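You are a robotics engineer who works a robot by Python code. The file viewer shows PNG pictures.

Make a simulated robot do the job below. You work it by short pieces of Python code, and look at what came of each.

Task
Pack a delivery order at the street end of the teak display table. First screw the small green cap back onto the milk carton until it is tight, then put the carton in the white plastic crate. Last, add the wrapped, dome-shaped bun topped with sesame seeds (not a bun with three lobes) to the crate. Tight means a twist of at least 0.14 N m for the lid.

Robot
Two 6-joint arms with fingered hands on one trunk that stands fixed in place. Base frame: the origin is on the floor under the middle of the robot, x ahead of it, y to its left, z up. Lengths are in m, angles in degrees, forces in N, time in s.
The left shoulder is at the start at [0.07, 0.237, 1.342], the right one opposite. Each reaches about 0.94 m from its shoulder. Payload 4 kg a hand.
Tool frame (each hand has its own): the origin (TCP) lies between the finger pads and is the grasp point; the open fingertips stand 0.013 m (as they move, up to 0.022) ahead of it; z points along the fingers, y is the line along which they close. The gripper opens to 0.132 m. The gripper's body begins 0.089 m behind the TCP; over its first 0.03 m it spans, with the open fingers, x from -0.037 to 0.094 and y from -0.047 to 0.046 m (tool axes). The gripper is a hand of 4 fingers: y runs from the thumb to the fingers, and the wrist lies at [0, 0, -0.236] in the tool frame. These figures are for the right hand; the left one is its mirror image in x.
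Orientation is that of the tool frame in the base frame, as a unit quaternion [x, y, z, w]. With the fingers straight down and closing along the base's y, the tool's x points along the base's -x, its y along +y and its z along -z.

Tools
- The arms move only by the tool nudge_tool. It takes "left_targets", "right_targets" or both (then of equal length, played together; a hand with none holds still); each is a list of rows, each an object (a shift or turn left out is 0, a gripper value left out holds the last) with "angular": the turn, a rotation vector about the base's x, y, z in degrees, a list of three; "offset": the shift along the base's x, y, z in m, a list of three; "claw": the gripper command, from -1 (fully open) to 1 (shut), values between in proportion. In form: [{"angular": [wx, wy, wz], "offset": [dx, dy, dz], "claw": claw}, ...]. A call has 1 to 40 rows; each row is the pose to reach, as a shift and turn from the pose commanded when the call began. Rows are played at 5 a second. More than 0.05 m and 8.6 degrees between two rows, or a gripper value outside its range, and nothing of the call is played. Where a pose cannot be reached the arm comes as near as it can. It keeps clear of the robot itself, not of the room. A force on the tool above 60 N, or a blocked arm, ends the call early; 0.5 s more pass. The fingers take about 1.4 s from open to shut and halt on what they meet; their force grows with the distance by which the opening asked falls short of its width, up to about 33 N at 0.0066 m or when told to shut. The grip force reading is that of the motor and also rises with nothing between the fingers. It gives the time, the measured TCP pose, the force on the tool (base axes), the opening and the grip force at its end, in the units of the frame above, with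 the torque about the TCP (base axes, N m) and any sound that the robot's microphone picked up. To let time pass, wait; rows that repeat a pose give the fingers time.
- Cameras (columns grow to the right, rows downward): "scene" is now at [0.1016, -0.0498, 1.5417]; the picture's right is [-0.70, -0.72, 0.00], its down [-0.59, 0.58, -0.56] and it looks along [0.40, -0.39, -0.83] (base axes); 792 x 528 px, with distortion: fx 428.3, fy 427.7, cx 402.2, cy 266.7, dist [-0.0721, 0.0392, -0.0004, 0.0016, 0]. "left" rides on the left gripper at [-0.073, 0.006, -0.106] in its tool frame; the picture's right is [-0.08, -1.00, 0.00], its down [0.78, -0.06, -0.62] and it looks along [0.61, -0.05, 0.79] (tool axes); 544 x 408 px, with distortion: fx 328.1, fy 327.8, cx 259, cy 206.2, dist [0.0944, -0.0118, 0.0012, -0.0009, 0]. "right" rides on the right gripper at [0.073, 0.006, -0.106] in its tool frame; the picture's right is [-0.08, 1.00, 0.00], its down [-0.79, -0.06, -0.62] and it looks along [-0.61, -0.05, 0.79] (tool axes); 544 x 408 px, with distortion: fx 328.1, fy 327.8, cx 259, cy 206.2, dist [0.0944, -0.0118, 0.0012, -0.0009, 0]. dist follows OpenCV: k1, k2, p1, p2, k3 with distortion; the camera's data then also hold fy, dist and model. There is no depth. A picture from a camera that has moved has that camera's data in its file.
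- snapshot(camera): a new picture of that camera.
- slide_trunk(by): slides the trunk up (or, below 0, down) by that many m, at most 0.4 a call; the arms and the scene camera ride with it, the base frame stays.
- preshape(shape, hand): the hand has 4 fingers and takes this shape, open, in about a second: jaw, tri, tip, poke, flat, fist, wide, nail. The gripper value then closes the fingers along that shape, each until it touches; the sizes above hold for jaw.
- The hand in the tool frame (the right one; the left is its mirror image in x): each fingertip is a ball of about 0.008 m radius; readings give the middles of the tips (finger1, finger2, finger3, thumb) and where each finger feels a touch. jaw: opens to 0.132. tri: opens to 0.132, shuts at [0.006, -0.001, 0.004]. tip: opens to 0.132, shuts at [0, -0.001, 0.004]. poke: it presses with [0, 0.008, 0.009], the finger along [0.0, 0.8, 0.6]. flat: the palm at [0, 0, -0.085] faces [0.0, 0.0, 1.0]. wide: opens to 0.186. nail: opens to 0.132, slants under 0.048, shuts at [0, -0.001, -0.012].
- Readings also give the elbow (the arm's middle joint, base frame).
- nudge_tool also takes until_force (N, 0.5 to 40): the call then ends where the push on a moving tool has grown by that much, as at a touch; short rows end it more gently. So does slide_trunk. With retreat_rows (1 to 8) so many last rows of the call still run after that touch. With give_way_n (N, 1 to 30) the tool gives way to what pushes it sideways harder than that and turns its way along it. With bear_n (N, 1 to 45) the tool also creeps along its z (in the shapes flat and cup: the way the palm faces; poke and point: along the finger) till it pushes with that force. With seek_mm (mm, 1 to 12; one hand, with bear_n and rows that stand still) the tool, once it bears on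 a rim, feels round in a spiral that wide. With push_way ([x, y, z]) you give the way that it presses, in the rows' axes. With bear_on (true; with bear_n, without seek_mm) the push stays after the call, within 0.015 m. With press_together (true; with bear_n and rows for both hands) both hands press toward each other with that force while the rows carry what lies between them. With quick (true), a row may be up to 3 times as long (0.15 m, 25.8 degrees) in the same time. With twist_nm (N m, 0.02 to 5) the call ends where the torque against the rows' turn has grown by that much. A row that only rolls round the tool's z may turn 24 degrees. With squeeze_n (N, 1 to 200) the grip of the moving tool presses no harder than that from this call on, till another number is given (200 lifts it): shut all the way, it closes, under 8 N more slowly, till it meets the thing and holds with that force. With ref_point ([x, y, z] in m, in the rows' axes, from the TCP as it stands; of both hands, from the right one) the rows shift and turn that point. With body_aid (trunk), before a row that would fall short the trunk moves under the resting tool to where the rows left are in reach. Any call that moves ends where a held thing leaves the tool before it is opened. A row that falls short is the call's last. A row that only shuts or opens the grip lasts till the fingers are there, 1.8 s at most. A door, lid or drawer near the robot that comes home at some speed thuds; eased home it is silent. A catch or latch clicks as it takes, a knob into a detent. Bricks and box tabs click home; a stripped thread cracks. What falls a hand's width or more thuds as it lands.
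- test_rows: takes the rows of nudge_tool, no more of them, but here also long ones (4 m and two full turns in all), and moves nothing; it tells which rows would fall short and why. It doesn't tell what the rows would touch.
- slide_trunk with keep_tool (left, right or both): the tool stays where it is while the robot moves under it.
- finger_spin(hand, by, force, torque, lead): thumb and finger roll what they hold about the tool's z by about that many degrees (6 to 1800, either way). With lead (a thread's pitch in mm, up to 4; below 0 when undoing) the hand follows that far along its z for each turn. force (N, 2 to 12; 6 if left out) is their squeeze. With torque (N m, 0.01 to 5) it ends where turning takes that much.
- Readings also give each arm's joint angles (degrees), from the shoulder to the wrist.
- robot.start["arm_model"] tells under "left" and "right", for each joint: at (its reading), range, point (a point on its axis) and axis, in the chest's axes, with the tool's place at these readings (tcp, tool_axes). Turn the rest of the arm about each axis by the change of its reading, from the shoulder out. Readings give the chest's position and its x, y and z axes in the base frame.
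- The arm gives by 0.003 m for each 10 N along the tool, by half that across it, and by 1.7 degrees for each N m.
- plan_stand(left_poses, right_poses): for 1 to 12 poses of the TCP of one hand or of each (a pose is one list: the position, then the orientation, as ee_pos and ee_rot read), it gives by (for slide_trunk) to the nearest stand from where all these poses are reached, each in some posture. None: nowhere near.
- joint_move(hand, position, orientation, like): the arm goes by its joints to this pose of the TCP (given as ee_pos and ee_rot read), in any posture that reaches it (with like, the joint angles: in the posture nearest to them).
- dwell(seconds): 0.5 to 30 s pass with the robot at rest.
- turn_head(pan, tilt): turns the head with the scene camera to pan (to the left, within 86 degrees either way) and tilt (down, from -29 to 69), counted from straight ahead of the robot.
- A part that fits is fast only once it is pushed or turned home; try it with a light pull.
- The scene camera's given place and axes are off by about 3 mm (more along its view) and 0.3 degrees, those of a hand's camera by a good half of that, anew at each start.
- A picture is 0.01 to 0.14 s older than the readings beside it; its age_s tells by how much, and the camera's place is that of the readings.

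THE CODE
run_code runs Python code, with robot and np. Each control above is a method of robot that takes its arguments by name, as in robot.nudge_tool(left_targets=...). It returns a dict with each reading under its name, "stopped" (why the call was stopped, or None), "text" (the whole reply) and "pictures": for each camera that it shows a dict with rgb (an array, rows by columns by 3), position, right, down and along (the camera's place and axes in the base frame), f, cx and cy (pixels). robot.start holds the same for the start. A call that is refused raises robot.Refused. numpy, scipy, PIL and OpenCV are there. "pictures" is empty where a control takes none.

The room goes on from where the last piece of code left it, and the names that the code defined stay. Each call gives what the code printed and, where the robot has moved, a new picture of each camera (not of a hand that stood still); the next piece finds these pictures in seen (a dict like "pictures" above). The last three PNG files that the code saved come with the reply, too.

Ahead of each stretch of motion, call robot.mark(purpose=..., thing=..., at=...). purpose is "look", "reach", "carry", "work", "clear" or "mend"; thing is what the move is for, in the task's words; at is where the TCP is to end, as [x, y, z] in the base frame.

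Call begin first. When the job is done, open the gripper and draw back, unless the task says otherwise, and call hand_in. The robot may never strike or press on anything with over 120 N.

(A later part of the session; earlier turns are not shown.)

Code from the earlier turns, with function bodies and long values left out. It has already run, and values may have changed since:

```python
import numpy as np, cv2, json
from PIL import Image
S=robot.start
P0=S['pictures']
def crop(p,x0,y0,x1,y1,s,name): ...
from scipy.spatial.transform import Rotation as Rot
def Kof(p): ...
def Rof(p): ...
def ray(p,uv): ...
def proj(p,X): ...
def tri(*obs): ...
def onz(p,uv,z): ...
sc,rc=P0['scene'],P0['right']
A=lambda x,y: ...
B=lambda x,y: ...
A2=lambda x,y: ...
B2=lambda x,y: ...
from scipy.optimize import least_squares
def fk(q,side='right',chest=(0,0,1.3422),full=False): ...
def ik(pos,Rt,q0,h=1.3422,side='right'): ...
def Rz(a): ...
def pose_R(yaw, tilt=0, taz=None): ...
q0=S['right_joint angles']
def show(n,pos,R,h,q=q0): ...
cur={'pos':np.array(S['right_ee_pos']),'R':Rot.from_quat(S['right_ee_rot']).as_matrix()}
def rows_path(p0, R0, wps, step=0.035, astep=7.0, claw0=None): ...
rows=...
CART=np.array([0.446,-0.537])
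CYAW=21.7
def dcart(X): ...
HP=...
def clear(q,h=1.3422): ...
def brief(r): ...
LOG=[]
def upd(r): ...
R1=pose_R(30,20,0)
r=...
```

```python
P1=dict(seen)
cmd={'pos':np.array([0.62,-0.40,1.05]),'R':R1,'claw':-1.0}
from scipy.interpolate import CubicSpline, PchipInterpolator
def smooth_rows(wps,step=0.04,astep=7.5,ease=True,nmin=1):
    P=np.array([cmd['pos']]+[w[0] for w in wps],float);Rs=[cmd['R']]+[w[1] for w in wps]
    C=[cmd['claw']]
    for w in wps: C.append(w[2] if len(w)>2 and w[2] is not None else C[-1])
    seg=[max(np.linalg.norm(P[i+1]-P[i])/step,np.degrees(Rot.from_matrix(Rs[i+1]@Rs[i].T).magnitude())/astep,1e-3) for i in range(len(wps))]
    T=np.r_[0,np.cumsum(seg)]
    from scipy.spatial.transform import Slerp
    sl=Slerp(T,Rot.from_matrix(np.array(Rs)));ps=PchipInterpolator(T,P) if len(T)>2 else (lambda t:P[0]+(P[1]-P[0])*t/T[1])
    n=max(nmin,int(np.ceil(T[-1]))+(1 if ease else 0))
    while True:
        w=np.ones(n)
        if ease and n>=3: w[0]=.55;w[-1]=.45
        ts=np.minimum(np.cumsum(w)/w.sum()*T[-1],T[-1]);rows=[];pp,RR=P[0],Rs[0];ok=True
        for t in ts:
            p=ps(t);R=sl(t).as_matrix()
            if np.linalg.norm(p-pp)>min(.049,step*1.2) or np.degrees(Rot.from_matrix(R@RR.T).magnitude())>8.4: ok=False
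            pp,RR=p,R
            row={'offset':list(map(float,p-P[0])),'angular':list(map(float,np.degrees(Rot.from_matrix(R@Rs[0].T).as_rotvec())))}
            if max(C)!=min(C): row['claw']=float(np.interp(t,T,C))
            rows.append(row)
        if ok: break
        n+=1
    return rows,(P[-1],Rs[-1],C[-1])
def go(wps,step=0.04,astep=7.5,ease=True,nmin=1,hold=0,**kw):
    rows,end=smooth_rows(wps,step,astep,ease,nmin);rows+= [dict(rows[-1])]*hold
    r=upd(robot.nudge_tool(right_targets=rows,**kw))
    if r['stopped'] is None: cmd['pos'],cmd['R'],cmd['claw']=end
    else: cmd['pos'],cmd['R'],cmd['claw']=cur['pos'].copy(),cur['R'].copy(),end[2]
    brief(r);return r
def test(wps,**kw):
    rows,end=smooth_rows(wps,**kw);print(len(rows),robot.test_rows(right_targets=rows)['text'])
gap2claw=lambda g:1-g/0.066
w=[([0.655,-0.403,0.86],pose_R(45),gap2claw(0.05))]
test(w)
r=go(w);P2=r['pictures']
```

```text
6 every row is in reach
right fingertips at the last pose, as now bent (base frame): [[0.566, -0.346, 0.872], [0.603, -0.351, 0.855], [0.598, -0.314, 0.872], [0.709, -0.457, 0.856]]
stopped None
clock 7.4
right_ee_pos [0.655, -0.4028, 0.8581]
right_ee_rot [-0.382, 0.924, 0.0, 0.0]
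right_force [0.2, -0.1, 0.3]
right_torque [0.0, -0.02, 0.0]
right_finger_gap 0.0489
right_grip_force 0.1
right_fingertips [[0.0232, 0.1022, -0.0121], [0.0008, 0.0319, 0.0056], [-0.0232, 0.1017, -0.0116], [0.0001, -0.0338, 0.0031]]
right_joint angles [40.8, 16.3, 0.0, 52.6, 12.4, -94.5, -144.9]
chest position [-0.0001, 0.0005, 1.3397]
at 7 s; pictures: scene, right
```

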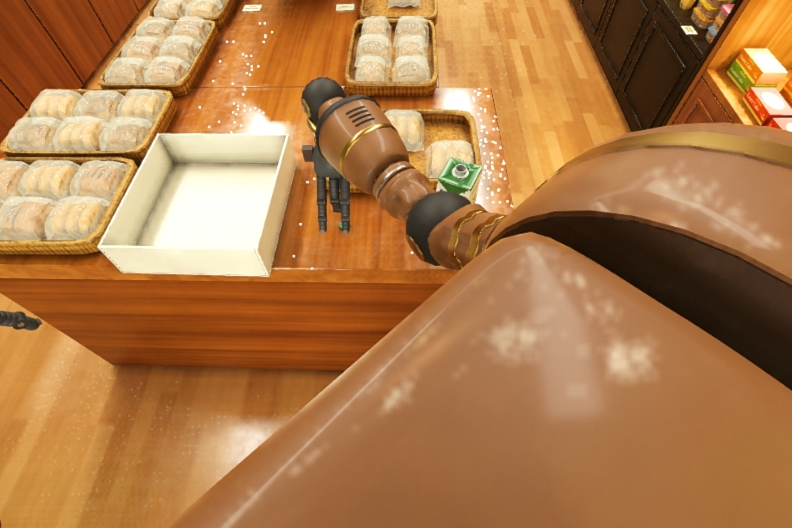

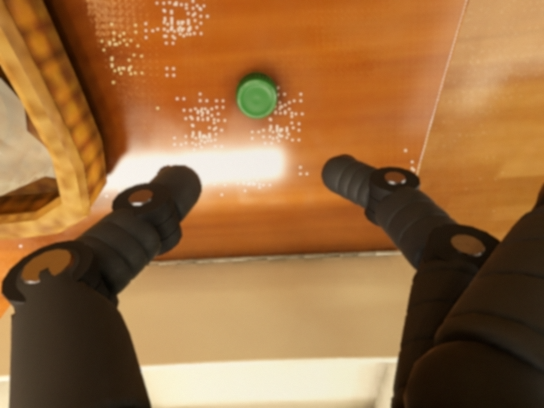

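```python
P2=dict(seen)
crop(P2['right'],217,56,297,136,12,'a.png')
crop(P0['right'],270,154,302,186,28,'b.png')
crop(P0['scene'],328,210,360,242,28,'c.png')
print({k:v for k,v in P2['right'].items() if k!='rgb'})
print(tri((P2['right'],(257,97)),(rc,B(857,511))),tri((P2['right'],(257,97)),(sc,A(223,724))),tri((P2['right'],(257,97)),(rc,B(857,511)),(sc,A(223,724))))
```

```text
{'position': array([ 0.6009, -0.4501,  0.9663]), 'right': array([-0.6504,  0.7596,  0.0034]), 'down': array([0.5998, 0.511 , 0.6158]), 'along': array([ 0.466 ,  0.4025, -0.788 ]), 'f': 328.1, 'cx': 259.0, 'cy': 206.2, 'fy': 327.8, 'dist': array([ 0.0944, -0.0118,  0.0012, -0.0009,  0.    ]), 'model': 'radial', 'age_s': 0.018}
(array([ 0.659 , -0.4017,  0.7521]), [0.0013, 0.0013]) (array([ 0.6572, -0.4029,  0.767 ]), [0.0019, 0.0019]) (array([ 0.6562, -0.403 ,  0.7638]), [0.0004, 0.0045, 0.0043])
at 7 s; pictures: a.png, b.png, c.png
```

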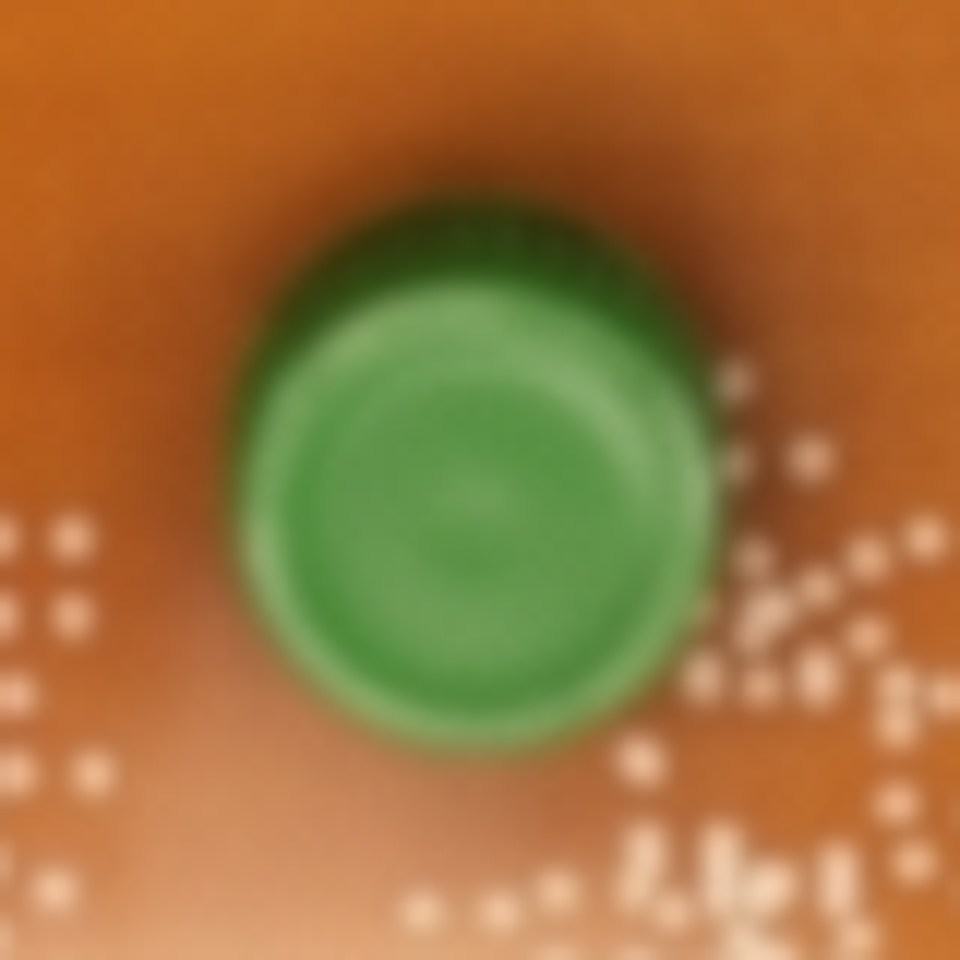

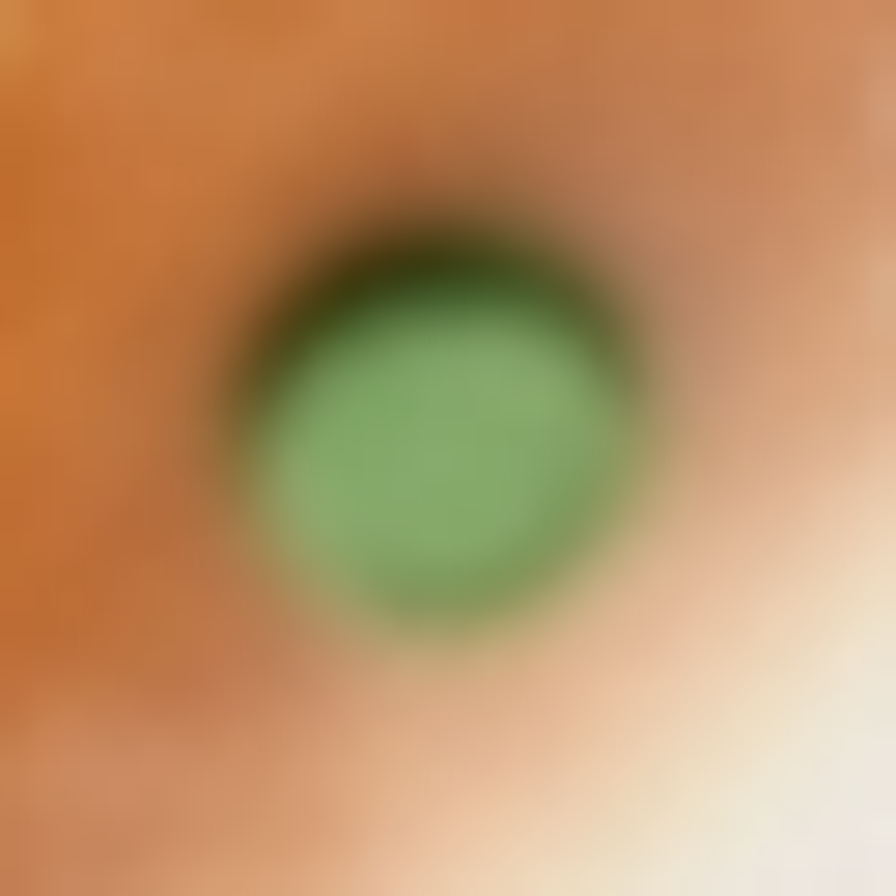

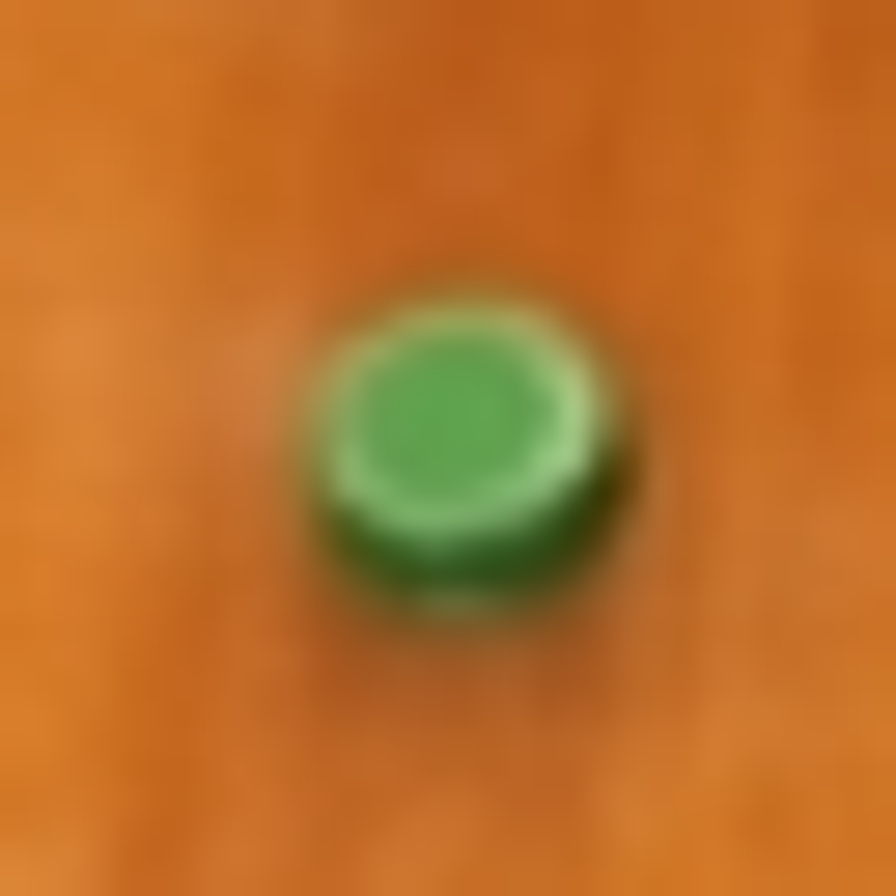

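```python
from scipy import ndimage as ndi
from scipy.spatial import ConvexHull
def green_contour(p,c,rmax,n=72,rmin=2):
    im=p['rgb'].astype(float);g=(im[...,1]-im[...,0])/(im[...,1]+im[...,0]+20)
    pts=[]
    for a in np.linspace(0,2*np.pi,n,endpoint=False):
        rr=np.arange(rmin,rmax,.1);xs=c[0]+rr*np.cos(a);ys=c[1]+rr*np.sin(a)
        v=ndi.map_coordinates(g,[ys,xs],order=1)
        k=np.argmax(v<-0.02)
        if k==0: continue
        lo=v[max(0,k-25)];hi=v[min(len(v)-1,k+25)];th=(lo+hi)/2
        kk=max(0,k-25)+np.argmax(v[max(0,k-25):]<th);pts.append((xs[kk],ys[kk]))
    return np.array(pts)
th_=np.linspace(0,2*np.pi,120,endpoint=False)
def cyl_pts(c,r,h,R=np.eye(3),ch=0.001):
    ring=np.c_[np.cos(th_),np.sin(th_),0*th_]
    L=np.r_[ring*(r-ch),ring*r+[0,0,-ch],ring*r+[0,0,-h]];return np.array(c)+L@R.T
def sil_res(p,X,pts):
    uv=proj(p,X);H=ConvexHull(uv);return (pts@H.equations[:,:2].T+H.equations[:,2]).max(1)
C2=green_contour(P2['right'],(256.5,96),32);C0=green_contour(rc,(285.5,169.5),13)
for zt in (0.755,0.76,0.765,0.77):
    f=lambda x:sil_res(P2['right'],cyl_pts([x[0],x[1],zt],x[2],x[3]),C2)
    s=least_squares(f,[0.657,-0.402,0.012,0.012],x_scale=.001,loss='soft_l1',f_scale=.3);print(zt,s.x.round(4),np.std(s.fun).round(2))
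print(tri((P2['right'],(256.4,98.9)),(rc,(285.6,170.2))),tri((P2['right'],(256.4,98.9)),(sc,(343.9,224.4))))
def overlay(p,box,s,sets,name):
    x0,y0,x1,y1=box;im=np.array(Image.fromarray(p['rgb']).crop(box).resize(((x1-x0)*s,(y1-y0)*s),Image.BICUBIC))
    for pts,col in sets:
        for u,v in pts: cv2.circle(im,(int((u-x0+.5)*s),int((v-y0+.5)*s)),2,col,-1)
    Image.fromarray(im).save(name)
def tool2base(X,r=None):
    if r is None: return cur['pos']+np.atleast_2d(X)@cur['R'].T
    return np.array(r['right_ee_pos'])+np.atleast_2d(X)@Rot.from_quat(r['right_ee_rot']).as_matrix().T
tips=tool2base(np.array(r['right_fingertips'])[[1,3]])
def ball(p,c,rad):
    d=c-p['position'];d/=np.linalg.norm(d);a=np.cross(d,[0,0,1]);a/=np.linalg.norm(a);b=np.cross(d,a)
    return proj(p,c+rad*(np.outer(np.cos(th_[::3]),a)+np.outer(np.sin(th_[::3]),b)))
overlay(P2['right'],(130,50,400,230),4,[(C2,(255,0,0))]+[(ball(P2['right'],t,.008),(0,255,255)) for t in tips],'a.png')
```

```text
0.755 [ 0.6598 -0.401   0.0135  0.0072] 0.17
0.76 [ 0.6584 -0.4021  0.0132  0.007 ] 0.17
0.765 [ 0.657  -0.4033  0.0128  0.0069] 0.17
0.77 [ 0.6556 -0.4044  0.0125  0.0067] 0.17
(array([ 0.6604, -0.401 ,  0.7507]), [0.0014, 0.0014]) (array([ 0.6582, -0.4025,  0.7666]), [0.0016, 0.0016])
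at 7 s; pictures: a.png
```

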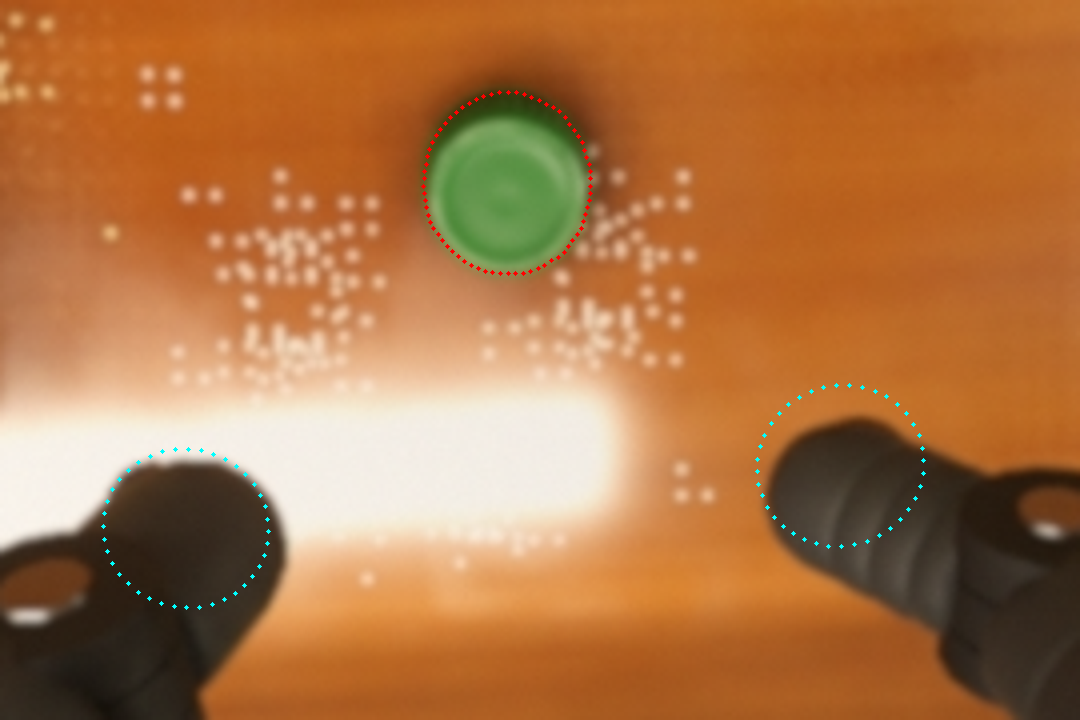

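```python
def mosaic(items,name,half=12,s=12,cols=4):
    tiles=[]
    for p,(u,v) in items:
        u,v=int(round(u)),int(round(v))
        im=np.array(Image.fromarray(p['rgb']).crop((u-half,v-half,u+half+1,v+half+1)).resize(((2*half+1)*s,)*2,Image.BICUBIC))
        for k in range(-half,half+1,4):
            for j in range(-half,half+1,4): cv2.circle(im,(int((k+half+.5)*s),int((j+half+.5)*s)),3 if (k or j) else 5,(0,0,255) if (k or j) else (255,0,255),-1 if (k or j) else 1)
        cv2.putText(im,f'{u},{v}',(4,18),0,.6,(0,255,255),2);tiles.append(np.pad(im,((2,2),(2,2),(0,0))))
    while len(tiles)%cols: tiles.append(tiles[0]*0)
    Image.fromarray(np.vstack([np.hstack(tiles[i:i+cols]) for i in range(0,len(tiles),cols)])).save(name)
r1=P1['right']
mosaic([(r1,(163,166)),(r1,(250,267)),(r1,(440,268)),(r1,(463,121)),(r1,(448,62)),(r1,(181,118)),(rc,B2(79,638)),(rc,B2(486,871)),(rc,B2(612,97)),(rc,B2(692,226)),(rc,B2(78,497))],'a.png')
mosaic([(sc,A2(*a)) for a in [(1044,124),(390,122),(92,690),(890,706),(948,836),(1080,270),(215,818)]],'b.png')
```

```text
at 7 s; pictures: a.png, b.png
```

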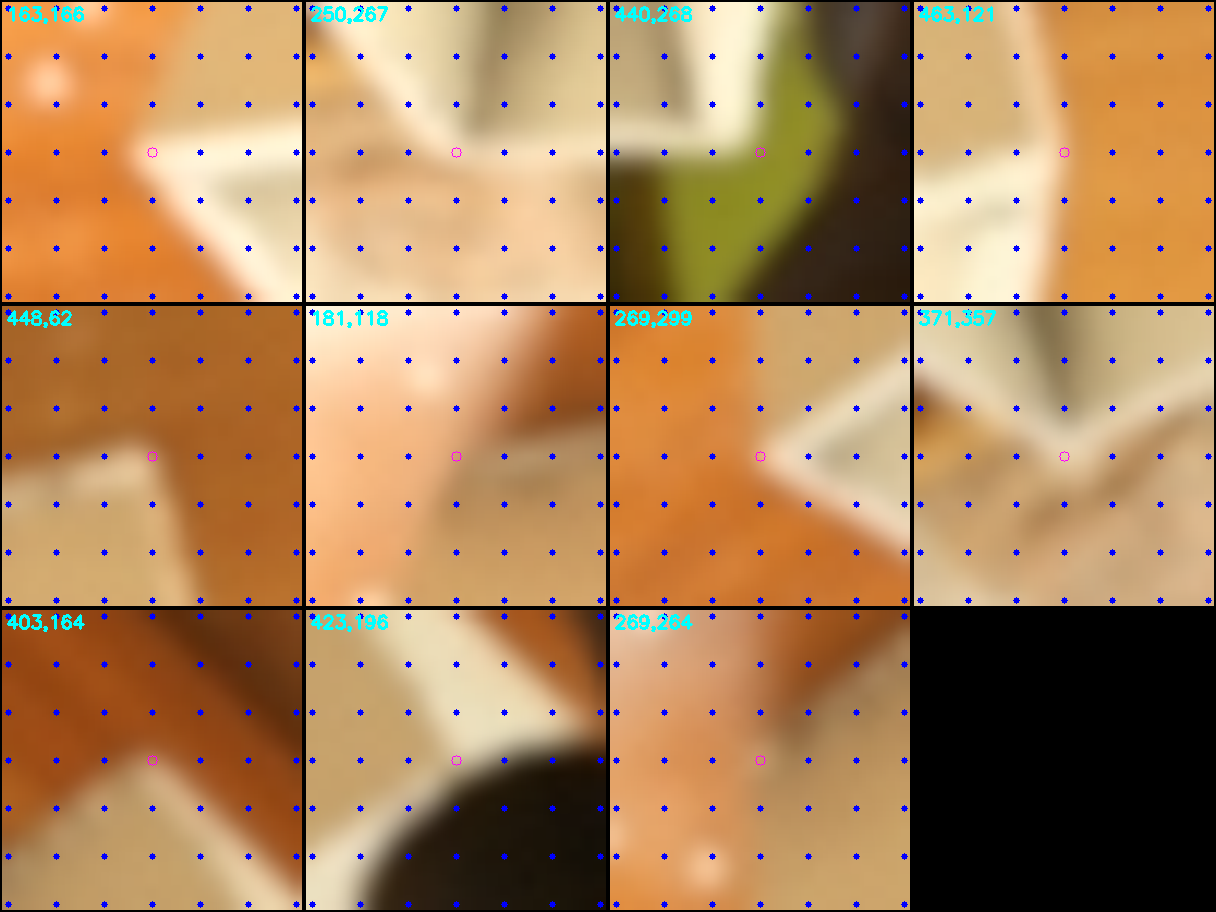

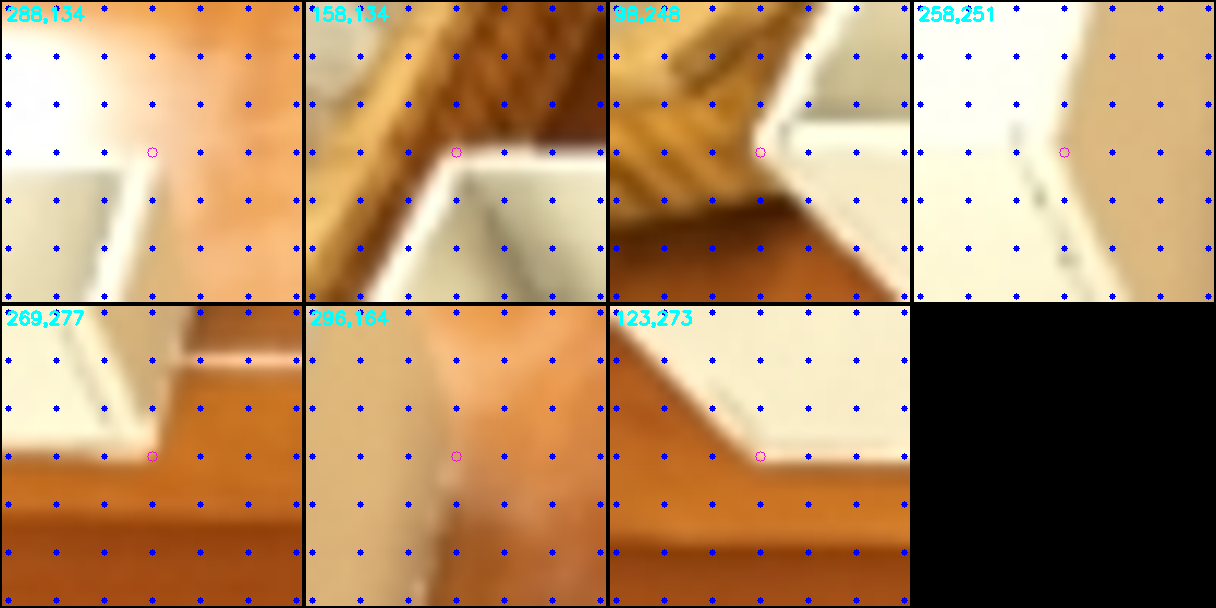

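```python
def corr(p,x):
    q=dict(p);R=Rof(p);q['position']=np.array(p['position'])+R@x[:3];R2=R@Rot.from_rotvec(x[3:6]).as_matrix()
    q['right'],q['down'],q['along']=R2[:,0],R2[:,1],R2[:,2];return q
r2=P2['right']
OBS={'tfr':[('h',r1,(161.5,165.5),.6),('h',rc,(268.6,299),.6),('s',sc,(288.7,133.8),.7)],
'tfl':[('h',r1,(249.3,268.2),.7),('h',rc,(371.2,358.6),.7),('s',sc,(157,133.6),.6)],
'tnl':[('h',r1,(439.2,268.4),.6),('s',sc,(97.3,247.6),.6)],
'tnr':[('h',r1,(463,120.6),.7),('s',sc,(257.5,250.7),.7)],
'bnr':[('h',r1,(448.4,60.5),.6),('h',rc,(402.8,163),.6),('s',sc,(269.3,277.6),.6)],
'cap':[('h',r2,(256.4,98.9),.4),('h',rc,(285.6,170.2),.4),('s',sc,(343.9,224.4),.4)],
'spout':[('h',rc,B(419,351),.5),('s',sc,A(803,447),.4)],
'cnl':[('h',rc,B(578,381),.8),('s',sc,A(692,497),.6)],
'cnr':[('h',rc,B(451,192),.8),('s',sc,A(856,551),.6)],
'cfr':[('h',rc,B(273,290),.8),('s',sc,A(908,437),.6)],
'cfl':[('h',rc,B(417,461),.8),('s',sc,A(753,391),.6)]}
def BA(OBS,verbose=True):
    names=list(OBS);X0=np.array([tri(*[(o[1],o[2]) for o in OBS[n]])[0] for n in names])
    sig=np.r_[[.0015]*3,[.003]*3,[.0025,.0025,.004],[.005]*3]
    def f(x):
        c=x[:12];X=x[12:].reshape(-1,3);res=[c/sig]
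        for n,Xi in zip(names,X):
            for k,p,uv,s in OBS[n]: res.append((proj(corr(p,c[:6] if k=='h' else c[6:]),Xi)[0]-uv)/s)
        return np.concatenate(res)
    s=least_squares(f,np.r_[np.zeros(12),X0.ravel()],x_scale=.001,diff_step=None)
    sd=np.sqrt(np.diag(np.linalg.inv(s.jac.T@s.jac)));X=dict(zip(names,s.x[12:].reshape(-1,3)))
    if verbose:
        print('hand',(s.x[:6]*1e3).round(1),(sd[:6]*1e3).round(1));print('scene',(s.x[6:12]*1e3).round(1),'rms',np.sqrt(np.mean(s.fun[12:]**2)).round(2))
        for i,n in enumerate(names): print(n,X[n].round(4),(sd[12+3*i:15+3*i]*1e3).round(1))
    return s.x[:6],s.x[6:12],X
ch,cs,X=BA(OBS)
```

```text
hand [ 1.3  0.7 -1.  -3.9  2.8  0.5] [1.3 1.3 1.3 2.3 2.  2.4]
scene [-0.1  1.  -0.8 -6.4 -1.3  5.4] rms 0.38
tfr [ 0.9177 -0.4486  0.8484] [5.8 1.5 4.9]
tfl [ 1.1626 -0.2109  0.8508] [5.9 2.3 4.2]
tnl [0.91   0.0468 0.8517] [2.7 3.  3.1]
tnr [ 0.6667 -0.1901  0.8495] [1.5 1.9 2.9]
bnr [ 0.6674 -0.1878  0.7487] [1.5 1.7 3.6]
cap [ 0.6587 -0.3993  0.7587] [1.2 1.1 3.5]
spout [ 0.4529 -0.5441  0.9772] [2.3 2.6 5.1]
cnl [ 0.468  -0.4991  0.9717] [2.4 2.  4.8]
cnr [ 0.4103 -0.524   0.9683] [1.9 2.3 5. ]
cfr [ 0.435  -0.5851  0.9678] [2.6 4.  6.6]
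cfl [ 0.4933 -0.5599  0.97  ] [3.4 3.4 6.2]
at 7 s; pictures: none, as the robot has not moved
```

```python
r=go([([0.6587,-0.3995,0.795],pose_R(45),gap2claw(0.042))],step=0.03,nmin=3);P3=r['pictures'];ra=r
crop(P3['right'],170,70,370,230,5,'a.png')
```

```text
stopped None
clock 9.0
right_ee_pos [0.6563, -0.4002, 0.7943]
right_ee_rot [-0.384, 0.923, 0.001, -0.001]
right_force [-0.5, -1.4, 0.3]
right_torque [0.0, -0.01, 0.01]
right_finger_gap 0.0407
right_grip_force 0.0
right_fingertips [[0.0232, 0.1022, -0.0121], [0.0003, 0.0289, 0.0052], [-0.0232, 0.1017, -0.0116], [-0.0002, -0.0307, 0.004]]
right_joint angles [43.8, 14.5, 0.0, 36.8, 10.6, -81.7, -146.9]
chest position [-0.0009, -0.0005, 1.3392]
Traceback (most recent call last):
  File "code13", line 3, in <module>
    crop(P3['right'],170,70,370,230,5,'a.png')
         ~~^^^^^^^^^
KeyError: 'right'
at 9 s; pictures: scene, right
```

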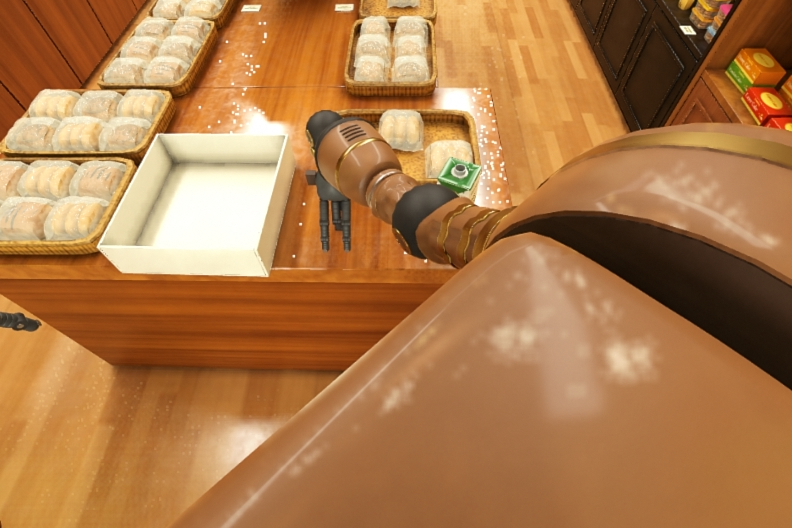

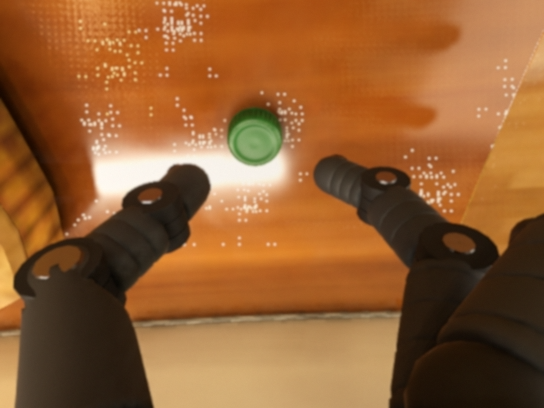

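```python
P3=dict(seen);r3=P3['right'];print(r['text'])
C3=green_contour(r3,(255,137),42)
def capfit(views,cal,x0=[0.6587,-0.3995,0.76,0.013,0.009]):
    f=lambda x:np.concatenate([sil_res(corr(p,cal),cyl_pts(x[:3],x[3],x[4]),C) for p,C in views])
    s=least_squares(f,x0,x_scale=.001,loss='soft_l1',f_scale=.3);return s.x.round(4),np.std(s.fun).round(2)
print(capfit([(r2,C2),(r3,C3)],np.zeros(6)));x,_=capfit([(r2,C2),(r3,C3)],ch);print(x,_)
overlay(r3,(210,95,300,180),11,[(C3,(255,0,0))],'a.png')
tips=tool2base(np.array(r['right_fingertips'])[[1,3]])
overlay(r3,(130,80,400,240),4,[(ball(corr(r3,ch),t,.008),(0,255,255)) for t in tips],'b.png')
```

```text
clock: 9.0
left_ee_pos: [0.6964, 0.238, 0.9668]
left_ee_rot: [0.0, 1.0, 0.0, -0.001]
left_force: [-1.2, 0.2, 0.6]
left_torque: [-0.01, -0.01, 0.01]
left_finger_gap: 0.1315
left_grip_force: 0.1
left_shape: jaw
left_fingertips: [[-0.0227, 0.0739, 0.0054], [0.0002, 0.0737, 0.0053], [0.0232, 0.0741, 0.0055], [-0.0005, -0.0766, 0.0037]]
left_joint angles: [49.4, 0.1, 0.0, 58.2, 0.1, -107.6, 90.1]
left_elbow: [0.363, 0.2376, 1.1321]
right_ee_pos: [0.6563, -0.4002, 0.7943]
right_ee_rot: [-0.384, 0.923, 0.001, -0.001]
right_force: [-0.5, -1.4, 0.3]
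right_torque: [0.0, -0.01, 0.01]
right_finger_gap: 0.0407
right_grip_force: 0.0
right_shape: tip
right_fingertips: [[0.0232, 0.1022, -0.0121], [0.0003, 0.0289, 0.0052], [-0.0232, 0.1017, -0.0116], [-0.0002, -0.0307, 0.004]]
right_joint angles: [43.8, 14.5, 0.0, 36.8, 10.6, -81.7, -146.9]
right_elbow: [0.3303, -0.3272, 1.1103]
right joints allow a turn about the tool's z of: [320.0, -20.0]
trunk travel left (down, up): [-0.825, 0.115]
chest position: [-0.0009, -0.0005, 1.3392]
chest axes: [[1.0, -0.0012, -0.0006], [0.0012, 1.0, -0.0006], [0.0006, 0.0006, 1.0]]
head pan, tilt: [-44.2, 55.8]
(array([ 0.6618, -0.3991,  0.7479,  0.0139,  0.0088]), np.float64(1.51))
[ 0.6617 -0.3968  0.7475  0.0141  0.0089] 1.51
at 9 s; pictures: a.png, b.png
```

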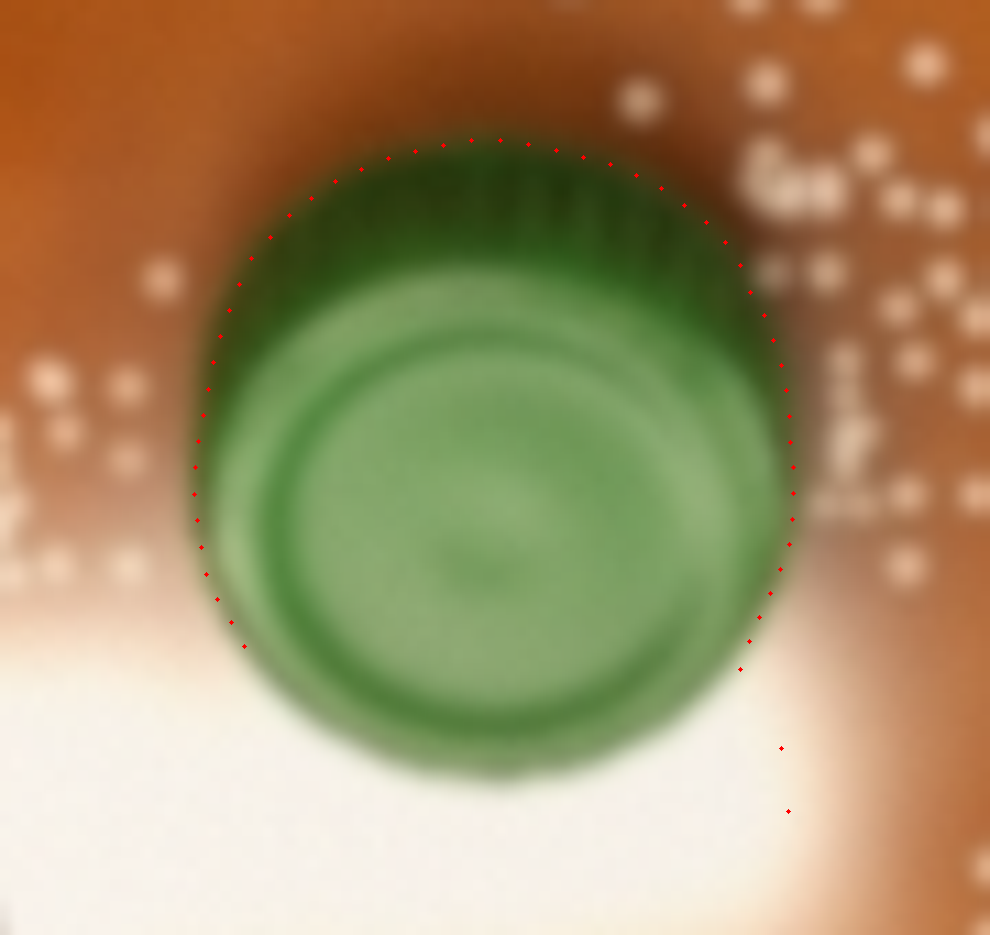

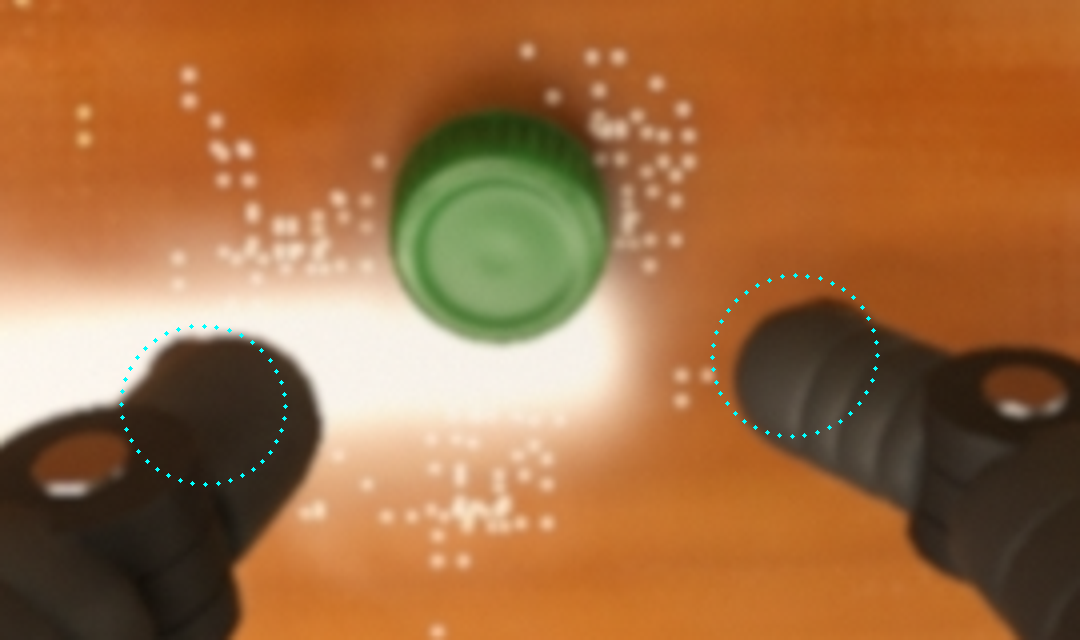

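```python
def refine(p,uv,nrm,w=2.5):
    im=p['rgb'].astype(float);out=[]
    for q,n in zip(uv,nrm):
        q=np.array(q,float)
        for it in range(3):
            t=np.linspace(-w,w,41);xy=q+np.outer(t,n)
            v=np.stack([ndi.map_coordinates(im[...,k],[xy[:,1],xy[:,0]],order=1) for k in range(3)],1)
            d=v[-1]-v[0]
            if np.linalg.norm(d)<20: q=None;break
            a=np.clip((v-v[0])@d/(d@d),0,1);q=q+n*(w-2*w*a.mean())
        if q is not None: out.append(q)
    return np.array(out)
def hull_samples(p,X,n=72):
    uv=proj(p,X);H=ConvexHull(uv);V=uv[H.vertices];V=np.r_[V,V[:1]];L=np.r_[0,np.cumsum(np.linalg.norm(np.diff(V,axis=0),axis=1))]
    t=np.linspace(0,L[-1],n,endpoint=False);Q=np.c_[np.interp(t,L,V[:,0]),np.interp(t,L,V[:,1])]
    T=np.roll(Q,-1,0)-np.roll(Q,1,0);N=np.c_[T[:,1],-T[:,0]];return Q,N/np.linalg.norm(N,axis=1)[:,None]
def ell_samples(c,a,b,n=72):
    t=np.linspace(0,2*np.pi,n,endpoint=False);Q=np.c_[c[0]+a*np.cos(t),c[1]+b*np.sin(t)];N=np.c_[np.cos(t)/a,np.sin(t)/b];return Q,N/np.linalg.norm(N,axis=1)[:,None]
C3=refine(r3,*ell_samples((254.5,136.3),27,29.3));C2=refine(r2,*ell_samples((256.4,95.5),20.7,22.8))
print(capfit([(r2,C2),(r3,C3)],np.zeros(6)));x,_=capfit([(r2,C2),(r3,C3)],ch);print(x,_)
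overlay(r3,(210,95,300,180),11,[(C3,(255,0,0)),(hull_samples(corr(r3,ch),cyl_pts(x[:3],x[3],x[4]))[0],(0,0,255))],'a.png')
overlay(r2,(217,56,297,136),12,[(C2,(255,0,0)),(hull_samples(corr(r2,ch),cyl_pts(x[:3],x[3],x[4]))[0],(0,0,255))],'b.png')
# centre of the top ring
u3=(210+492/11-.5,95+530/11-.5);print(u3,tri((corr(r3,ch),u3),(corr(r2,ch),(256.4,98.9))))
```

```text
(array([ 0.6601, -0.4007,  0.7538,  0.0136,  0.0102]), np.float64(0.64))
[ 0.6601 -0.3983  0.7536  0.0138  0.0105] 0.67
(254.22727272727272, 142.6818181818182) (array([ 0.6603, -0.398 ,  0.7532]), [0.0001, 0.0001])
at 9 s; pictures: a.png, b.png
```

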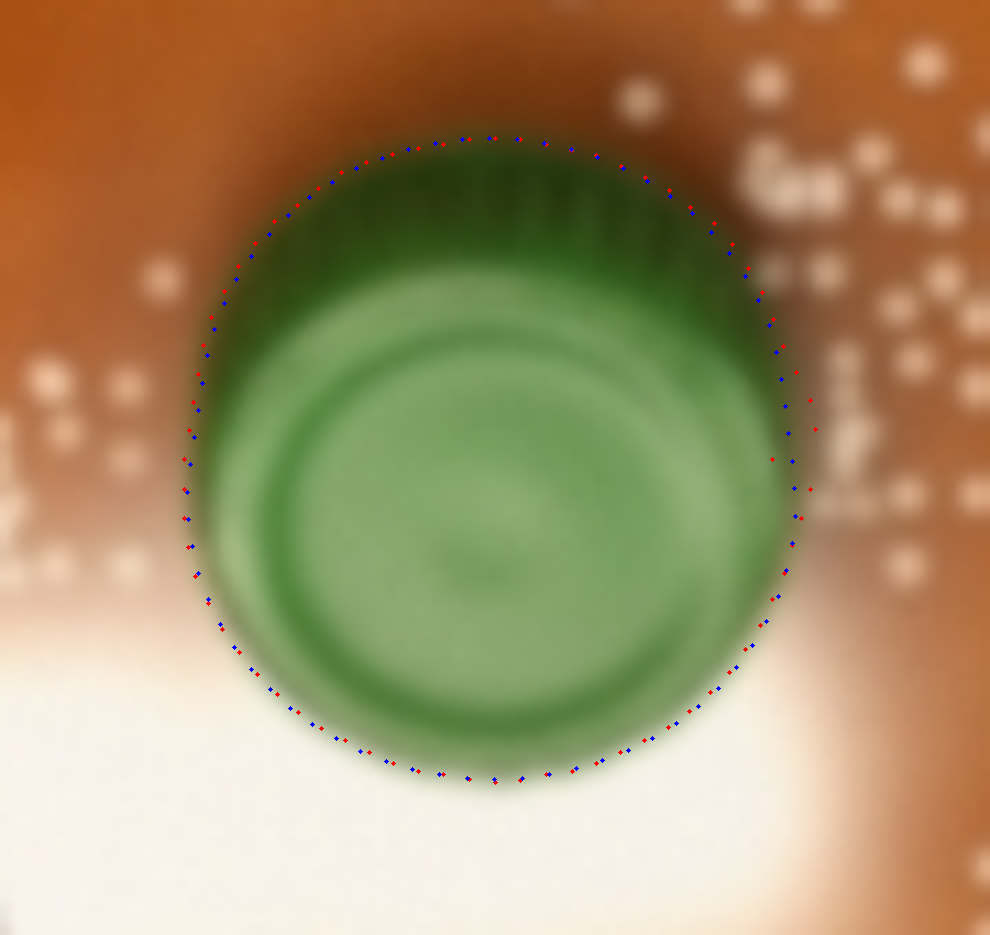

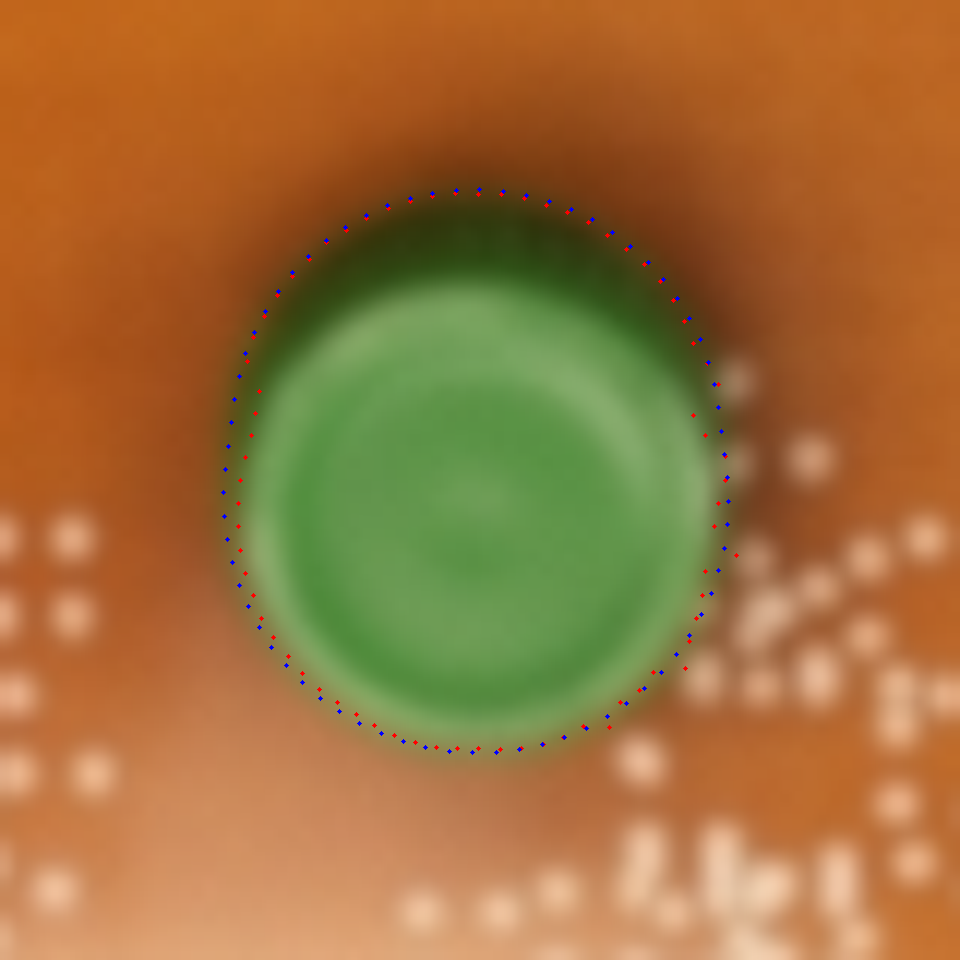

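```python
s_=robot.snapshot(camera='right');print(s_['text']);print(s_['pictures']['right']['position'],r3['position'])
print(seen['right']['position'])
```

```text
taken
[ 0.6018 -0.4478  0.9009] [ 0.6018 -0.4478  0.9009]
[ 0.6018 -0.4478  0.9009]
at 9 s; pictures: none, as the robot has not moved
```

```python
Rt0=Rot.from_quat(S['right_ee_rot']).as_matrix()
Rtc=Rt0.T@Rof(rc);ttc=Rt0.T@(rc['position']-np.array(S['right_ee_pos']));print(ttc,Rtc.round(4))
def toolpose(p):
    R=Rof(p)@Rtc.T;return p['position']-R@ttc,R
for p in (r1,r2,r3):
    t,R=toolpose(p);print(t.round(4),Rot.from_matrix(R).as_quat().round(4))
def tcam(p,cal=np.zeros(6)):
    q=dict(p);q['position']=ttc;q['right'],q['down'],q['along']=Rtc.T;return corr(q,cal)
overlay(r3,(130,110,400,240),4,[(ball(tcam(r3),np.array(t),.008),(0,255,255)) for t in np.array(ra['right_fingertips'])[[1,3]]],'b.png')
overlay(r1,(0,110,544,300),2,[(ball(tcam(r1),np.array(t),.008),(0,255,255)) for t in np.array(LOG[1]['right_fingertips'])[[1,3]]],'a.png')
overlay(rc,(0,60,544,300),2,[(ball(tcam(r1),np.array(t),.008),(0,255,255)) for t in np.array(S['right_fingertips'])],'c.png')
```

```text
[ 0.07268685  0.0061     -0.10664559] [[-0.078  -0.7872 -0.6117]
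 [ 0.997  -0.0616 -0.0479]
 [ 0.     -0.6136  0.7896]]
[ 0.6222 -0.4014  1.0506] [-0.254   0.9513 -0.0433  0.1694]
[ 0.6566 -0.4025  0.8599] [-0.3831  0.9237  0.002   0.0008]
[ 0.6575 -0.4003  0.7945] [-0.384   0.9233  0.0009  0.0013]
at 9 s; pictures: b.png, a.png, c.png
```

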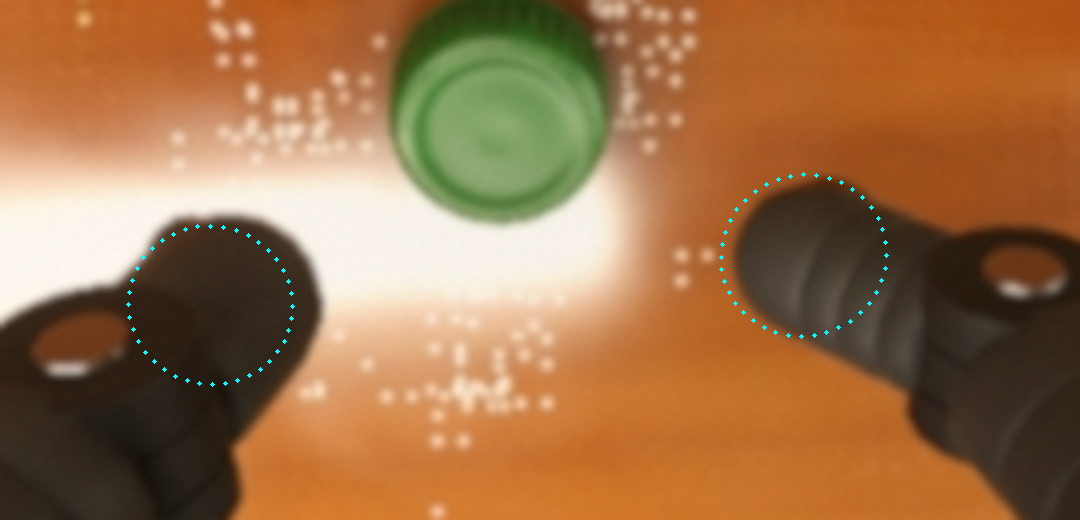

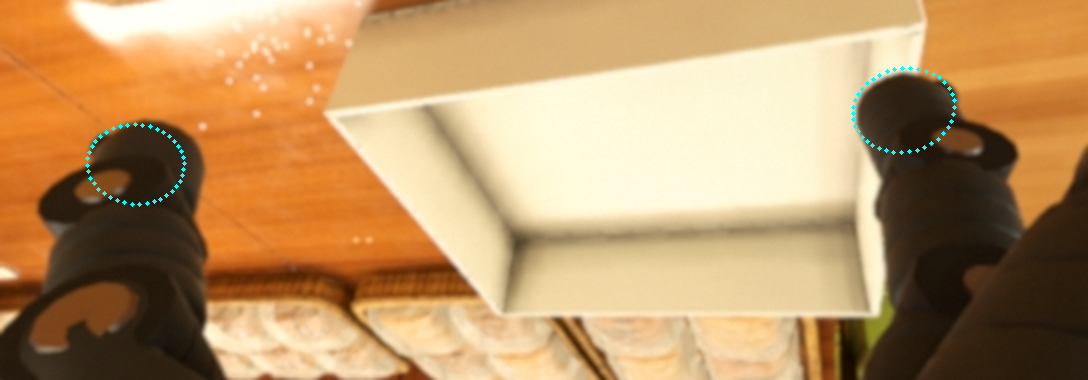

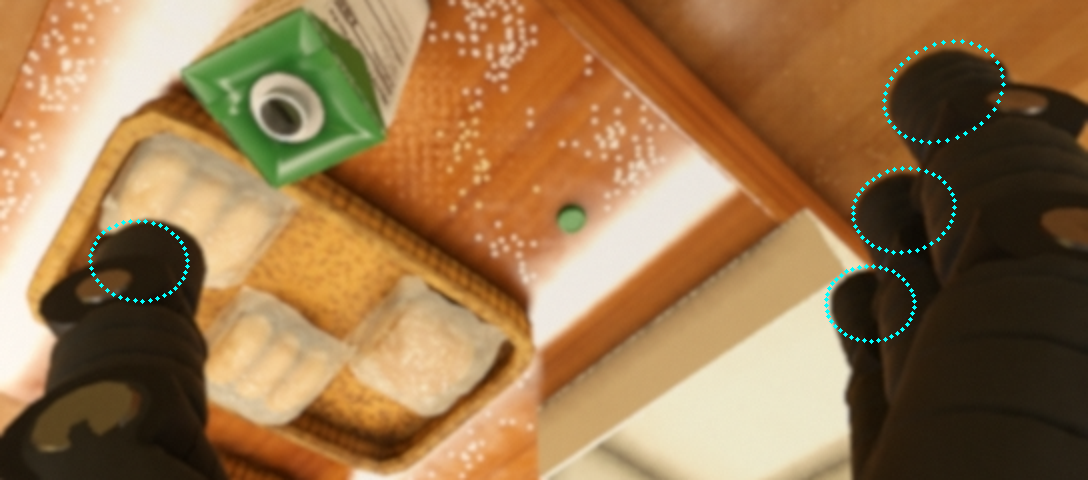

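```python
def zrows(dxy,zs,claw=None):
    rows=[]
    for i,z in enumerate(zs):
        k=min(1,(i+1)/3);row={'offset':[float(dxy[0]*k),float(dxy[1]*k),float(z)]}
        if claw is not None: row['claw']=claw
        rows.append(row)
    return rows
def play(rows,**kw):
    r=upd(robot.nudge_tool(right_targets=rows,**kw))
    if r['stopped'] is None:
        cmd['pos']=cmd['pos']+np.array(rows[-1].get('offset',[0,0,0]));cmd['R']=Rot.from_rotvec(np.radians(rows[-1].get('angular',[0,0,0]))).as_matrix()@cmd['R']
    else: cmd['pos'],cmd['R']=cur['pos'].copy(),cur['R'].copy()
    for w in rows:
        if 'claw' in w: cmd['claw']=w['claw']
    brief(r);return r
zs=list(-np.arange(0.005,0.0251,0.005))+list(-np.arange(0.027,0.0451,0.0015))
r=play(zrows((0.0021,-0.0008),zs),until_force=3.0);print(r['text'][:300])
```

```text
stopped stopped in row 11 (right hand): the force on the tool changed by as much as was asked; the commanded pose now lies on the row's line, as far along as the tool got
clock 11.6
right_ee_pos [0.6594, -0.4019, 0.7652]
right_ee_rot [-0.382, 0.924, 0.002, 0.0]
right_force [0.4, 0.1, 1.2]
right_torque [0.03, 0.05, 0.03]
right_finger_gap 0.0415
right_grip_force 0.1
right_fingertips [[0.0232, 0.1022, -0.0121], [-0.0001, 0.0286, 0.0047], [-0.0232, 0.1017, -0.0116], [-0.0001, -0.0299, 0.0046]]
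right_joint angles [51.2, 13.8, 0.0, 17.5, 9.3, -70.0, -149.1]
chest position [0.0006, -0.0005, 1.3425]
clock: 11.6
left_ee_pos: [0.6984, 0.2372, 0.9676]
left_ee_rot: [0.001, 1.0, 0.0, 0.0]
left_force: [-0.4, -0.5, -0.5]
left_torque: [0.0, -0.02, 0.02]
left_finger_gap: 0.1315
left_grip_force: 0.2
left_shape: jaw
left_fingertips: [[-0.0227, 0.0739, 0.0054], [0.0002, 0.0737, 0.0053], [0.0232, 0.0741, 0.
at 12 s; pictures: scene, right
```

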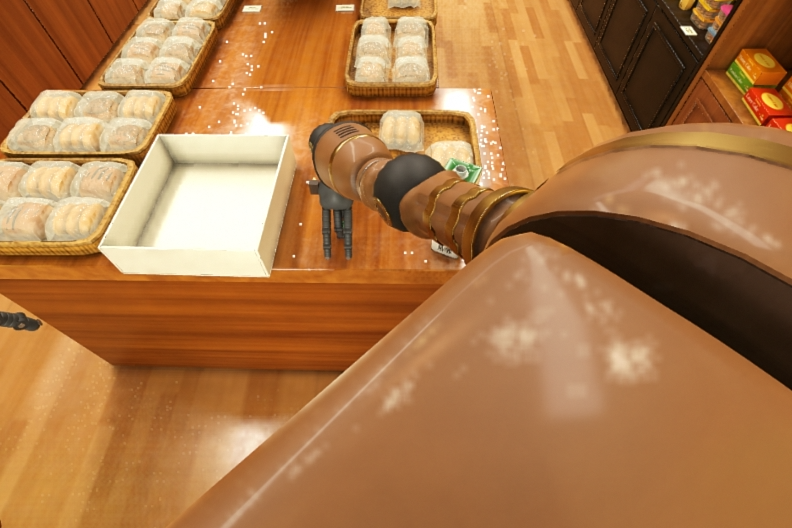

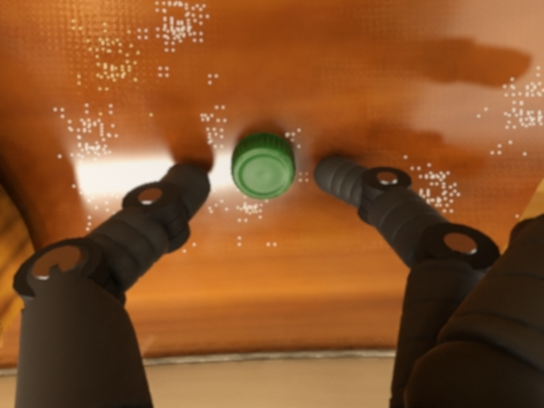

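```python
r4=seen['right'];rb=r
C4=refine(r4,*ell_samples((263.5,166),31.5,33.3))
print(toolpose(r4)[0])
for v in ([(r2,C2),(r3,C3),(r4,C4)],[(r3,C3),(r4,C4)],[(r2,C2),(r4,C4)]):
    x,_=capfit(v,np.zeros(6));t,R=toolpose(r4);print(x,_,'in tool',(R.T@(x[:3]-t)).round(4))
x,_=capfit([(r2,C2),(r3,C3),(r4,C4)],np.zeros(6))
overlay(r4,(150,110,380,230),5,[(C4,(255,0,0)),(hull_samples(r4,cyl_pts(x[:3],x[3],x[4]))[0],(0,0,255))]+[(ball(tcam(r4),np.array(t),.008),(0,255,255)) for t in np.array(rb['right_fingertips'])[[1,3]]],'a.png')
print([l for l in rb['text'].split('\n') if 'touch' in l or 'sound' in l or 'feel' in l])
```

```text
[ 0.66139711 -0.40206783  0.76419098]
[ 0.659  -0.4015  0.757   0.0134  0.0102] 0.63 in tool [0.0013 0.0021 0.0072]
[ 0.6575 -0.4028  0.7604  0.0131  0.0095] 0.49 in tool [0.0033 0.0022 0.0038]
[ 0.6592 -0.4013  0.7572  0.0133  0.0109] 0.53 in tool [0.001  0.0021 0.007 ]
['right_touch: [-, [0.0003, 0.0288, 0.0148], -, -]']
at 12 s; pictures: a.png
```

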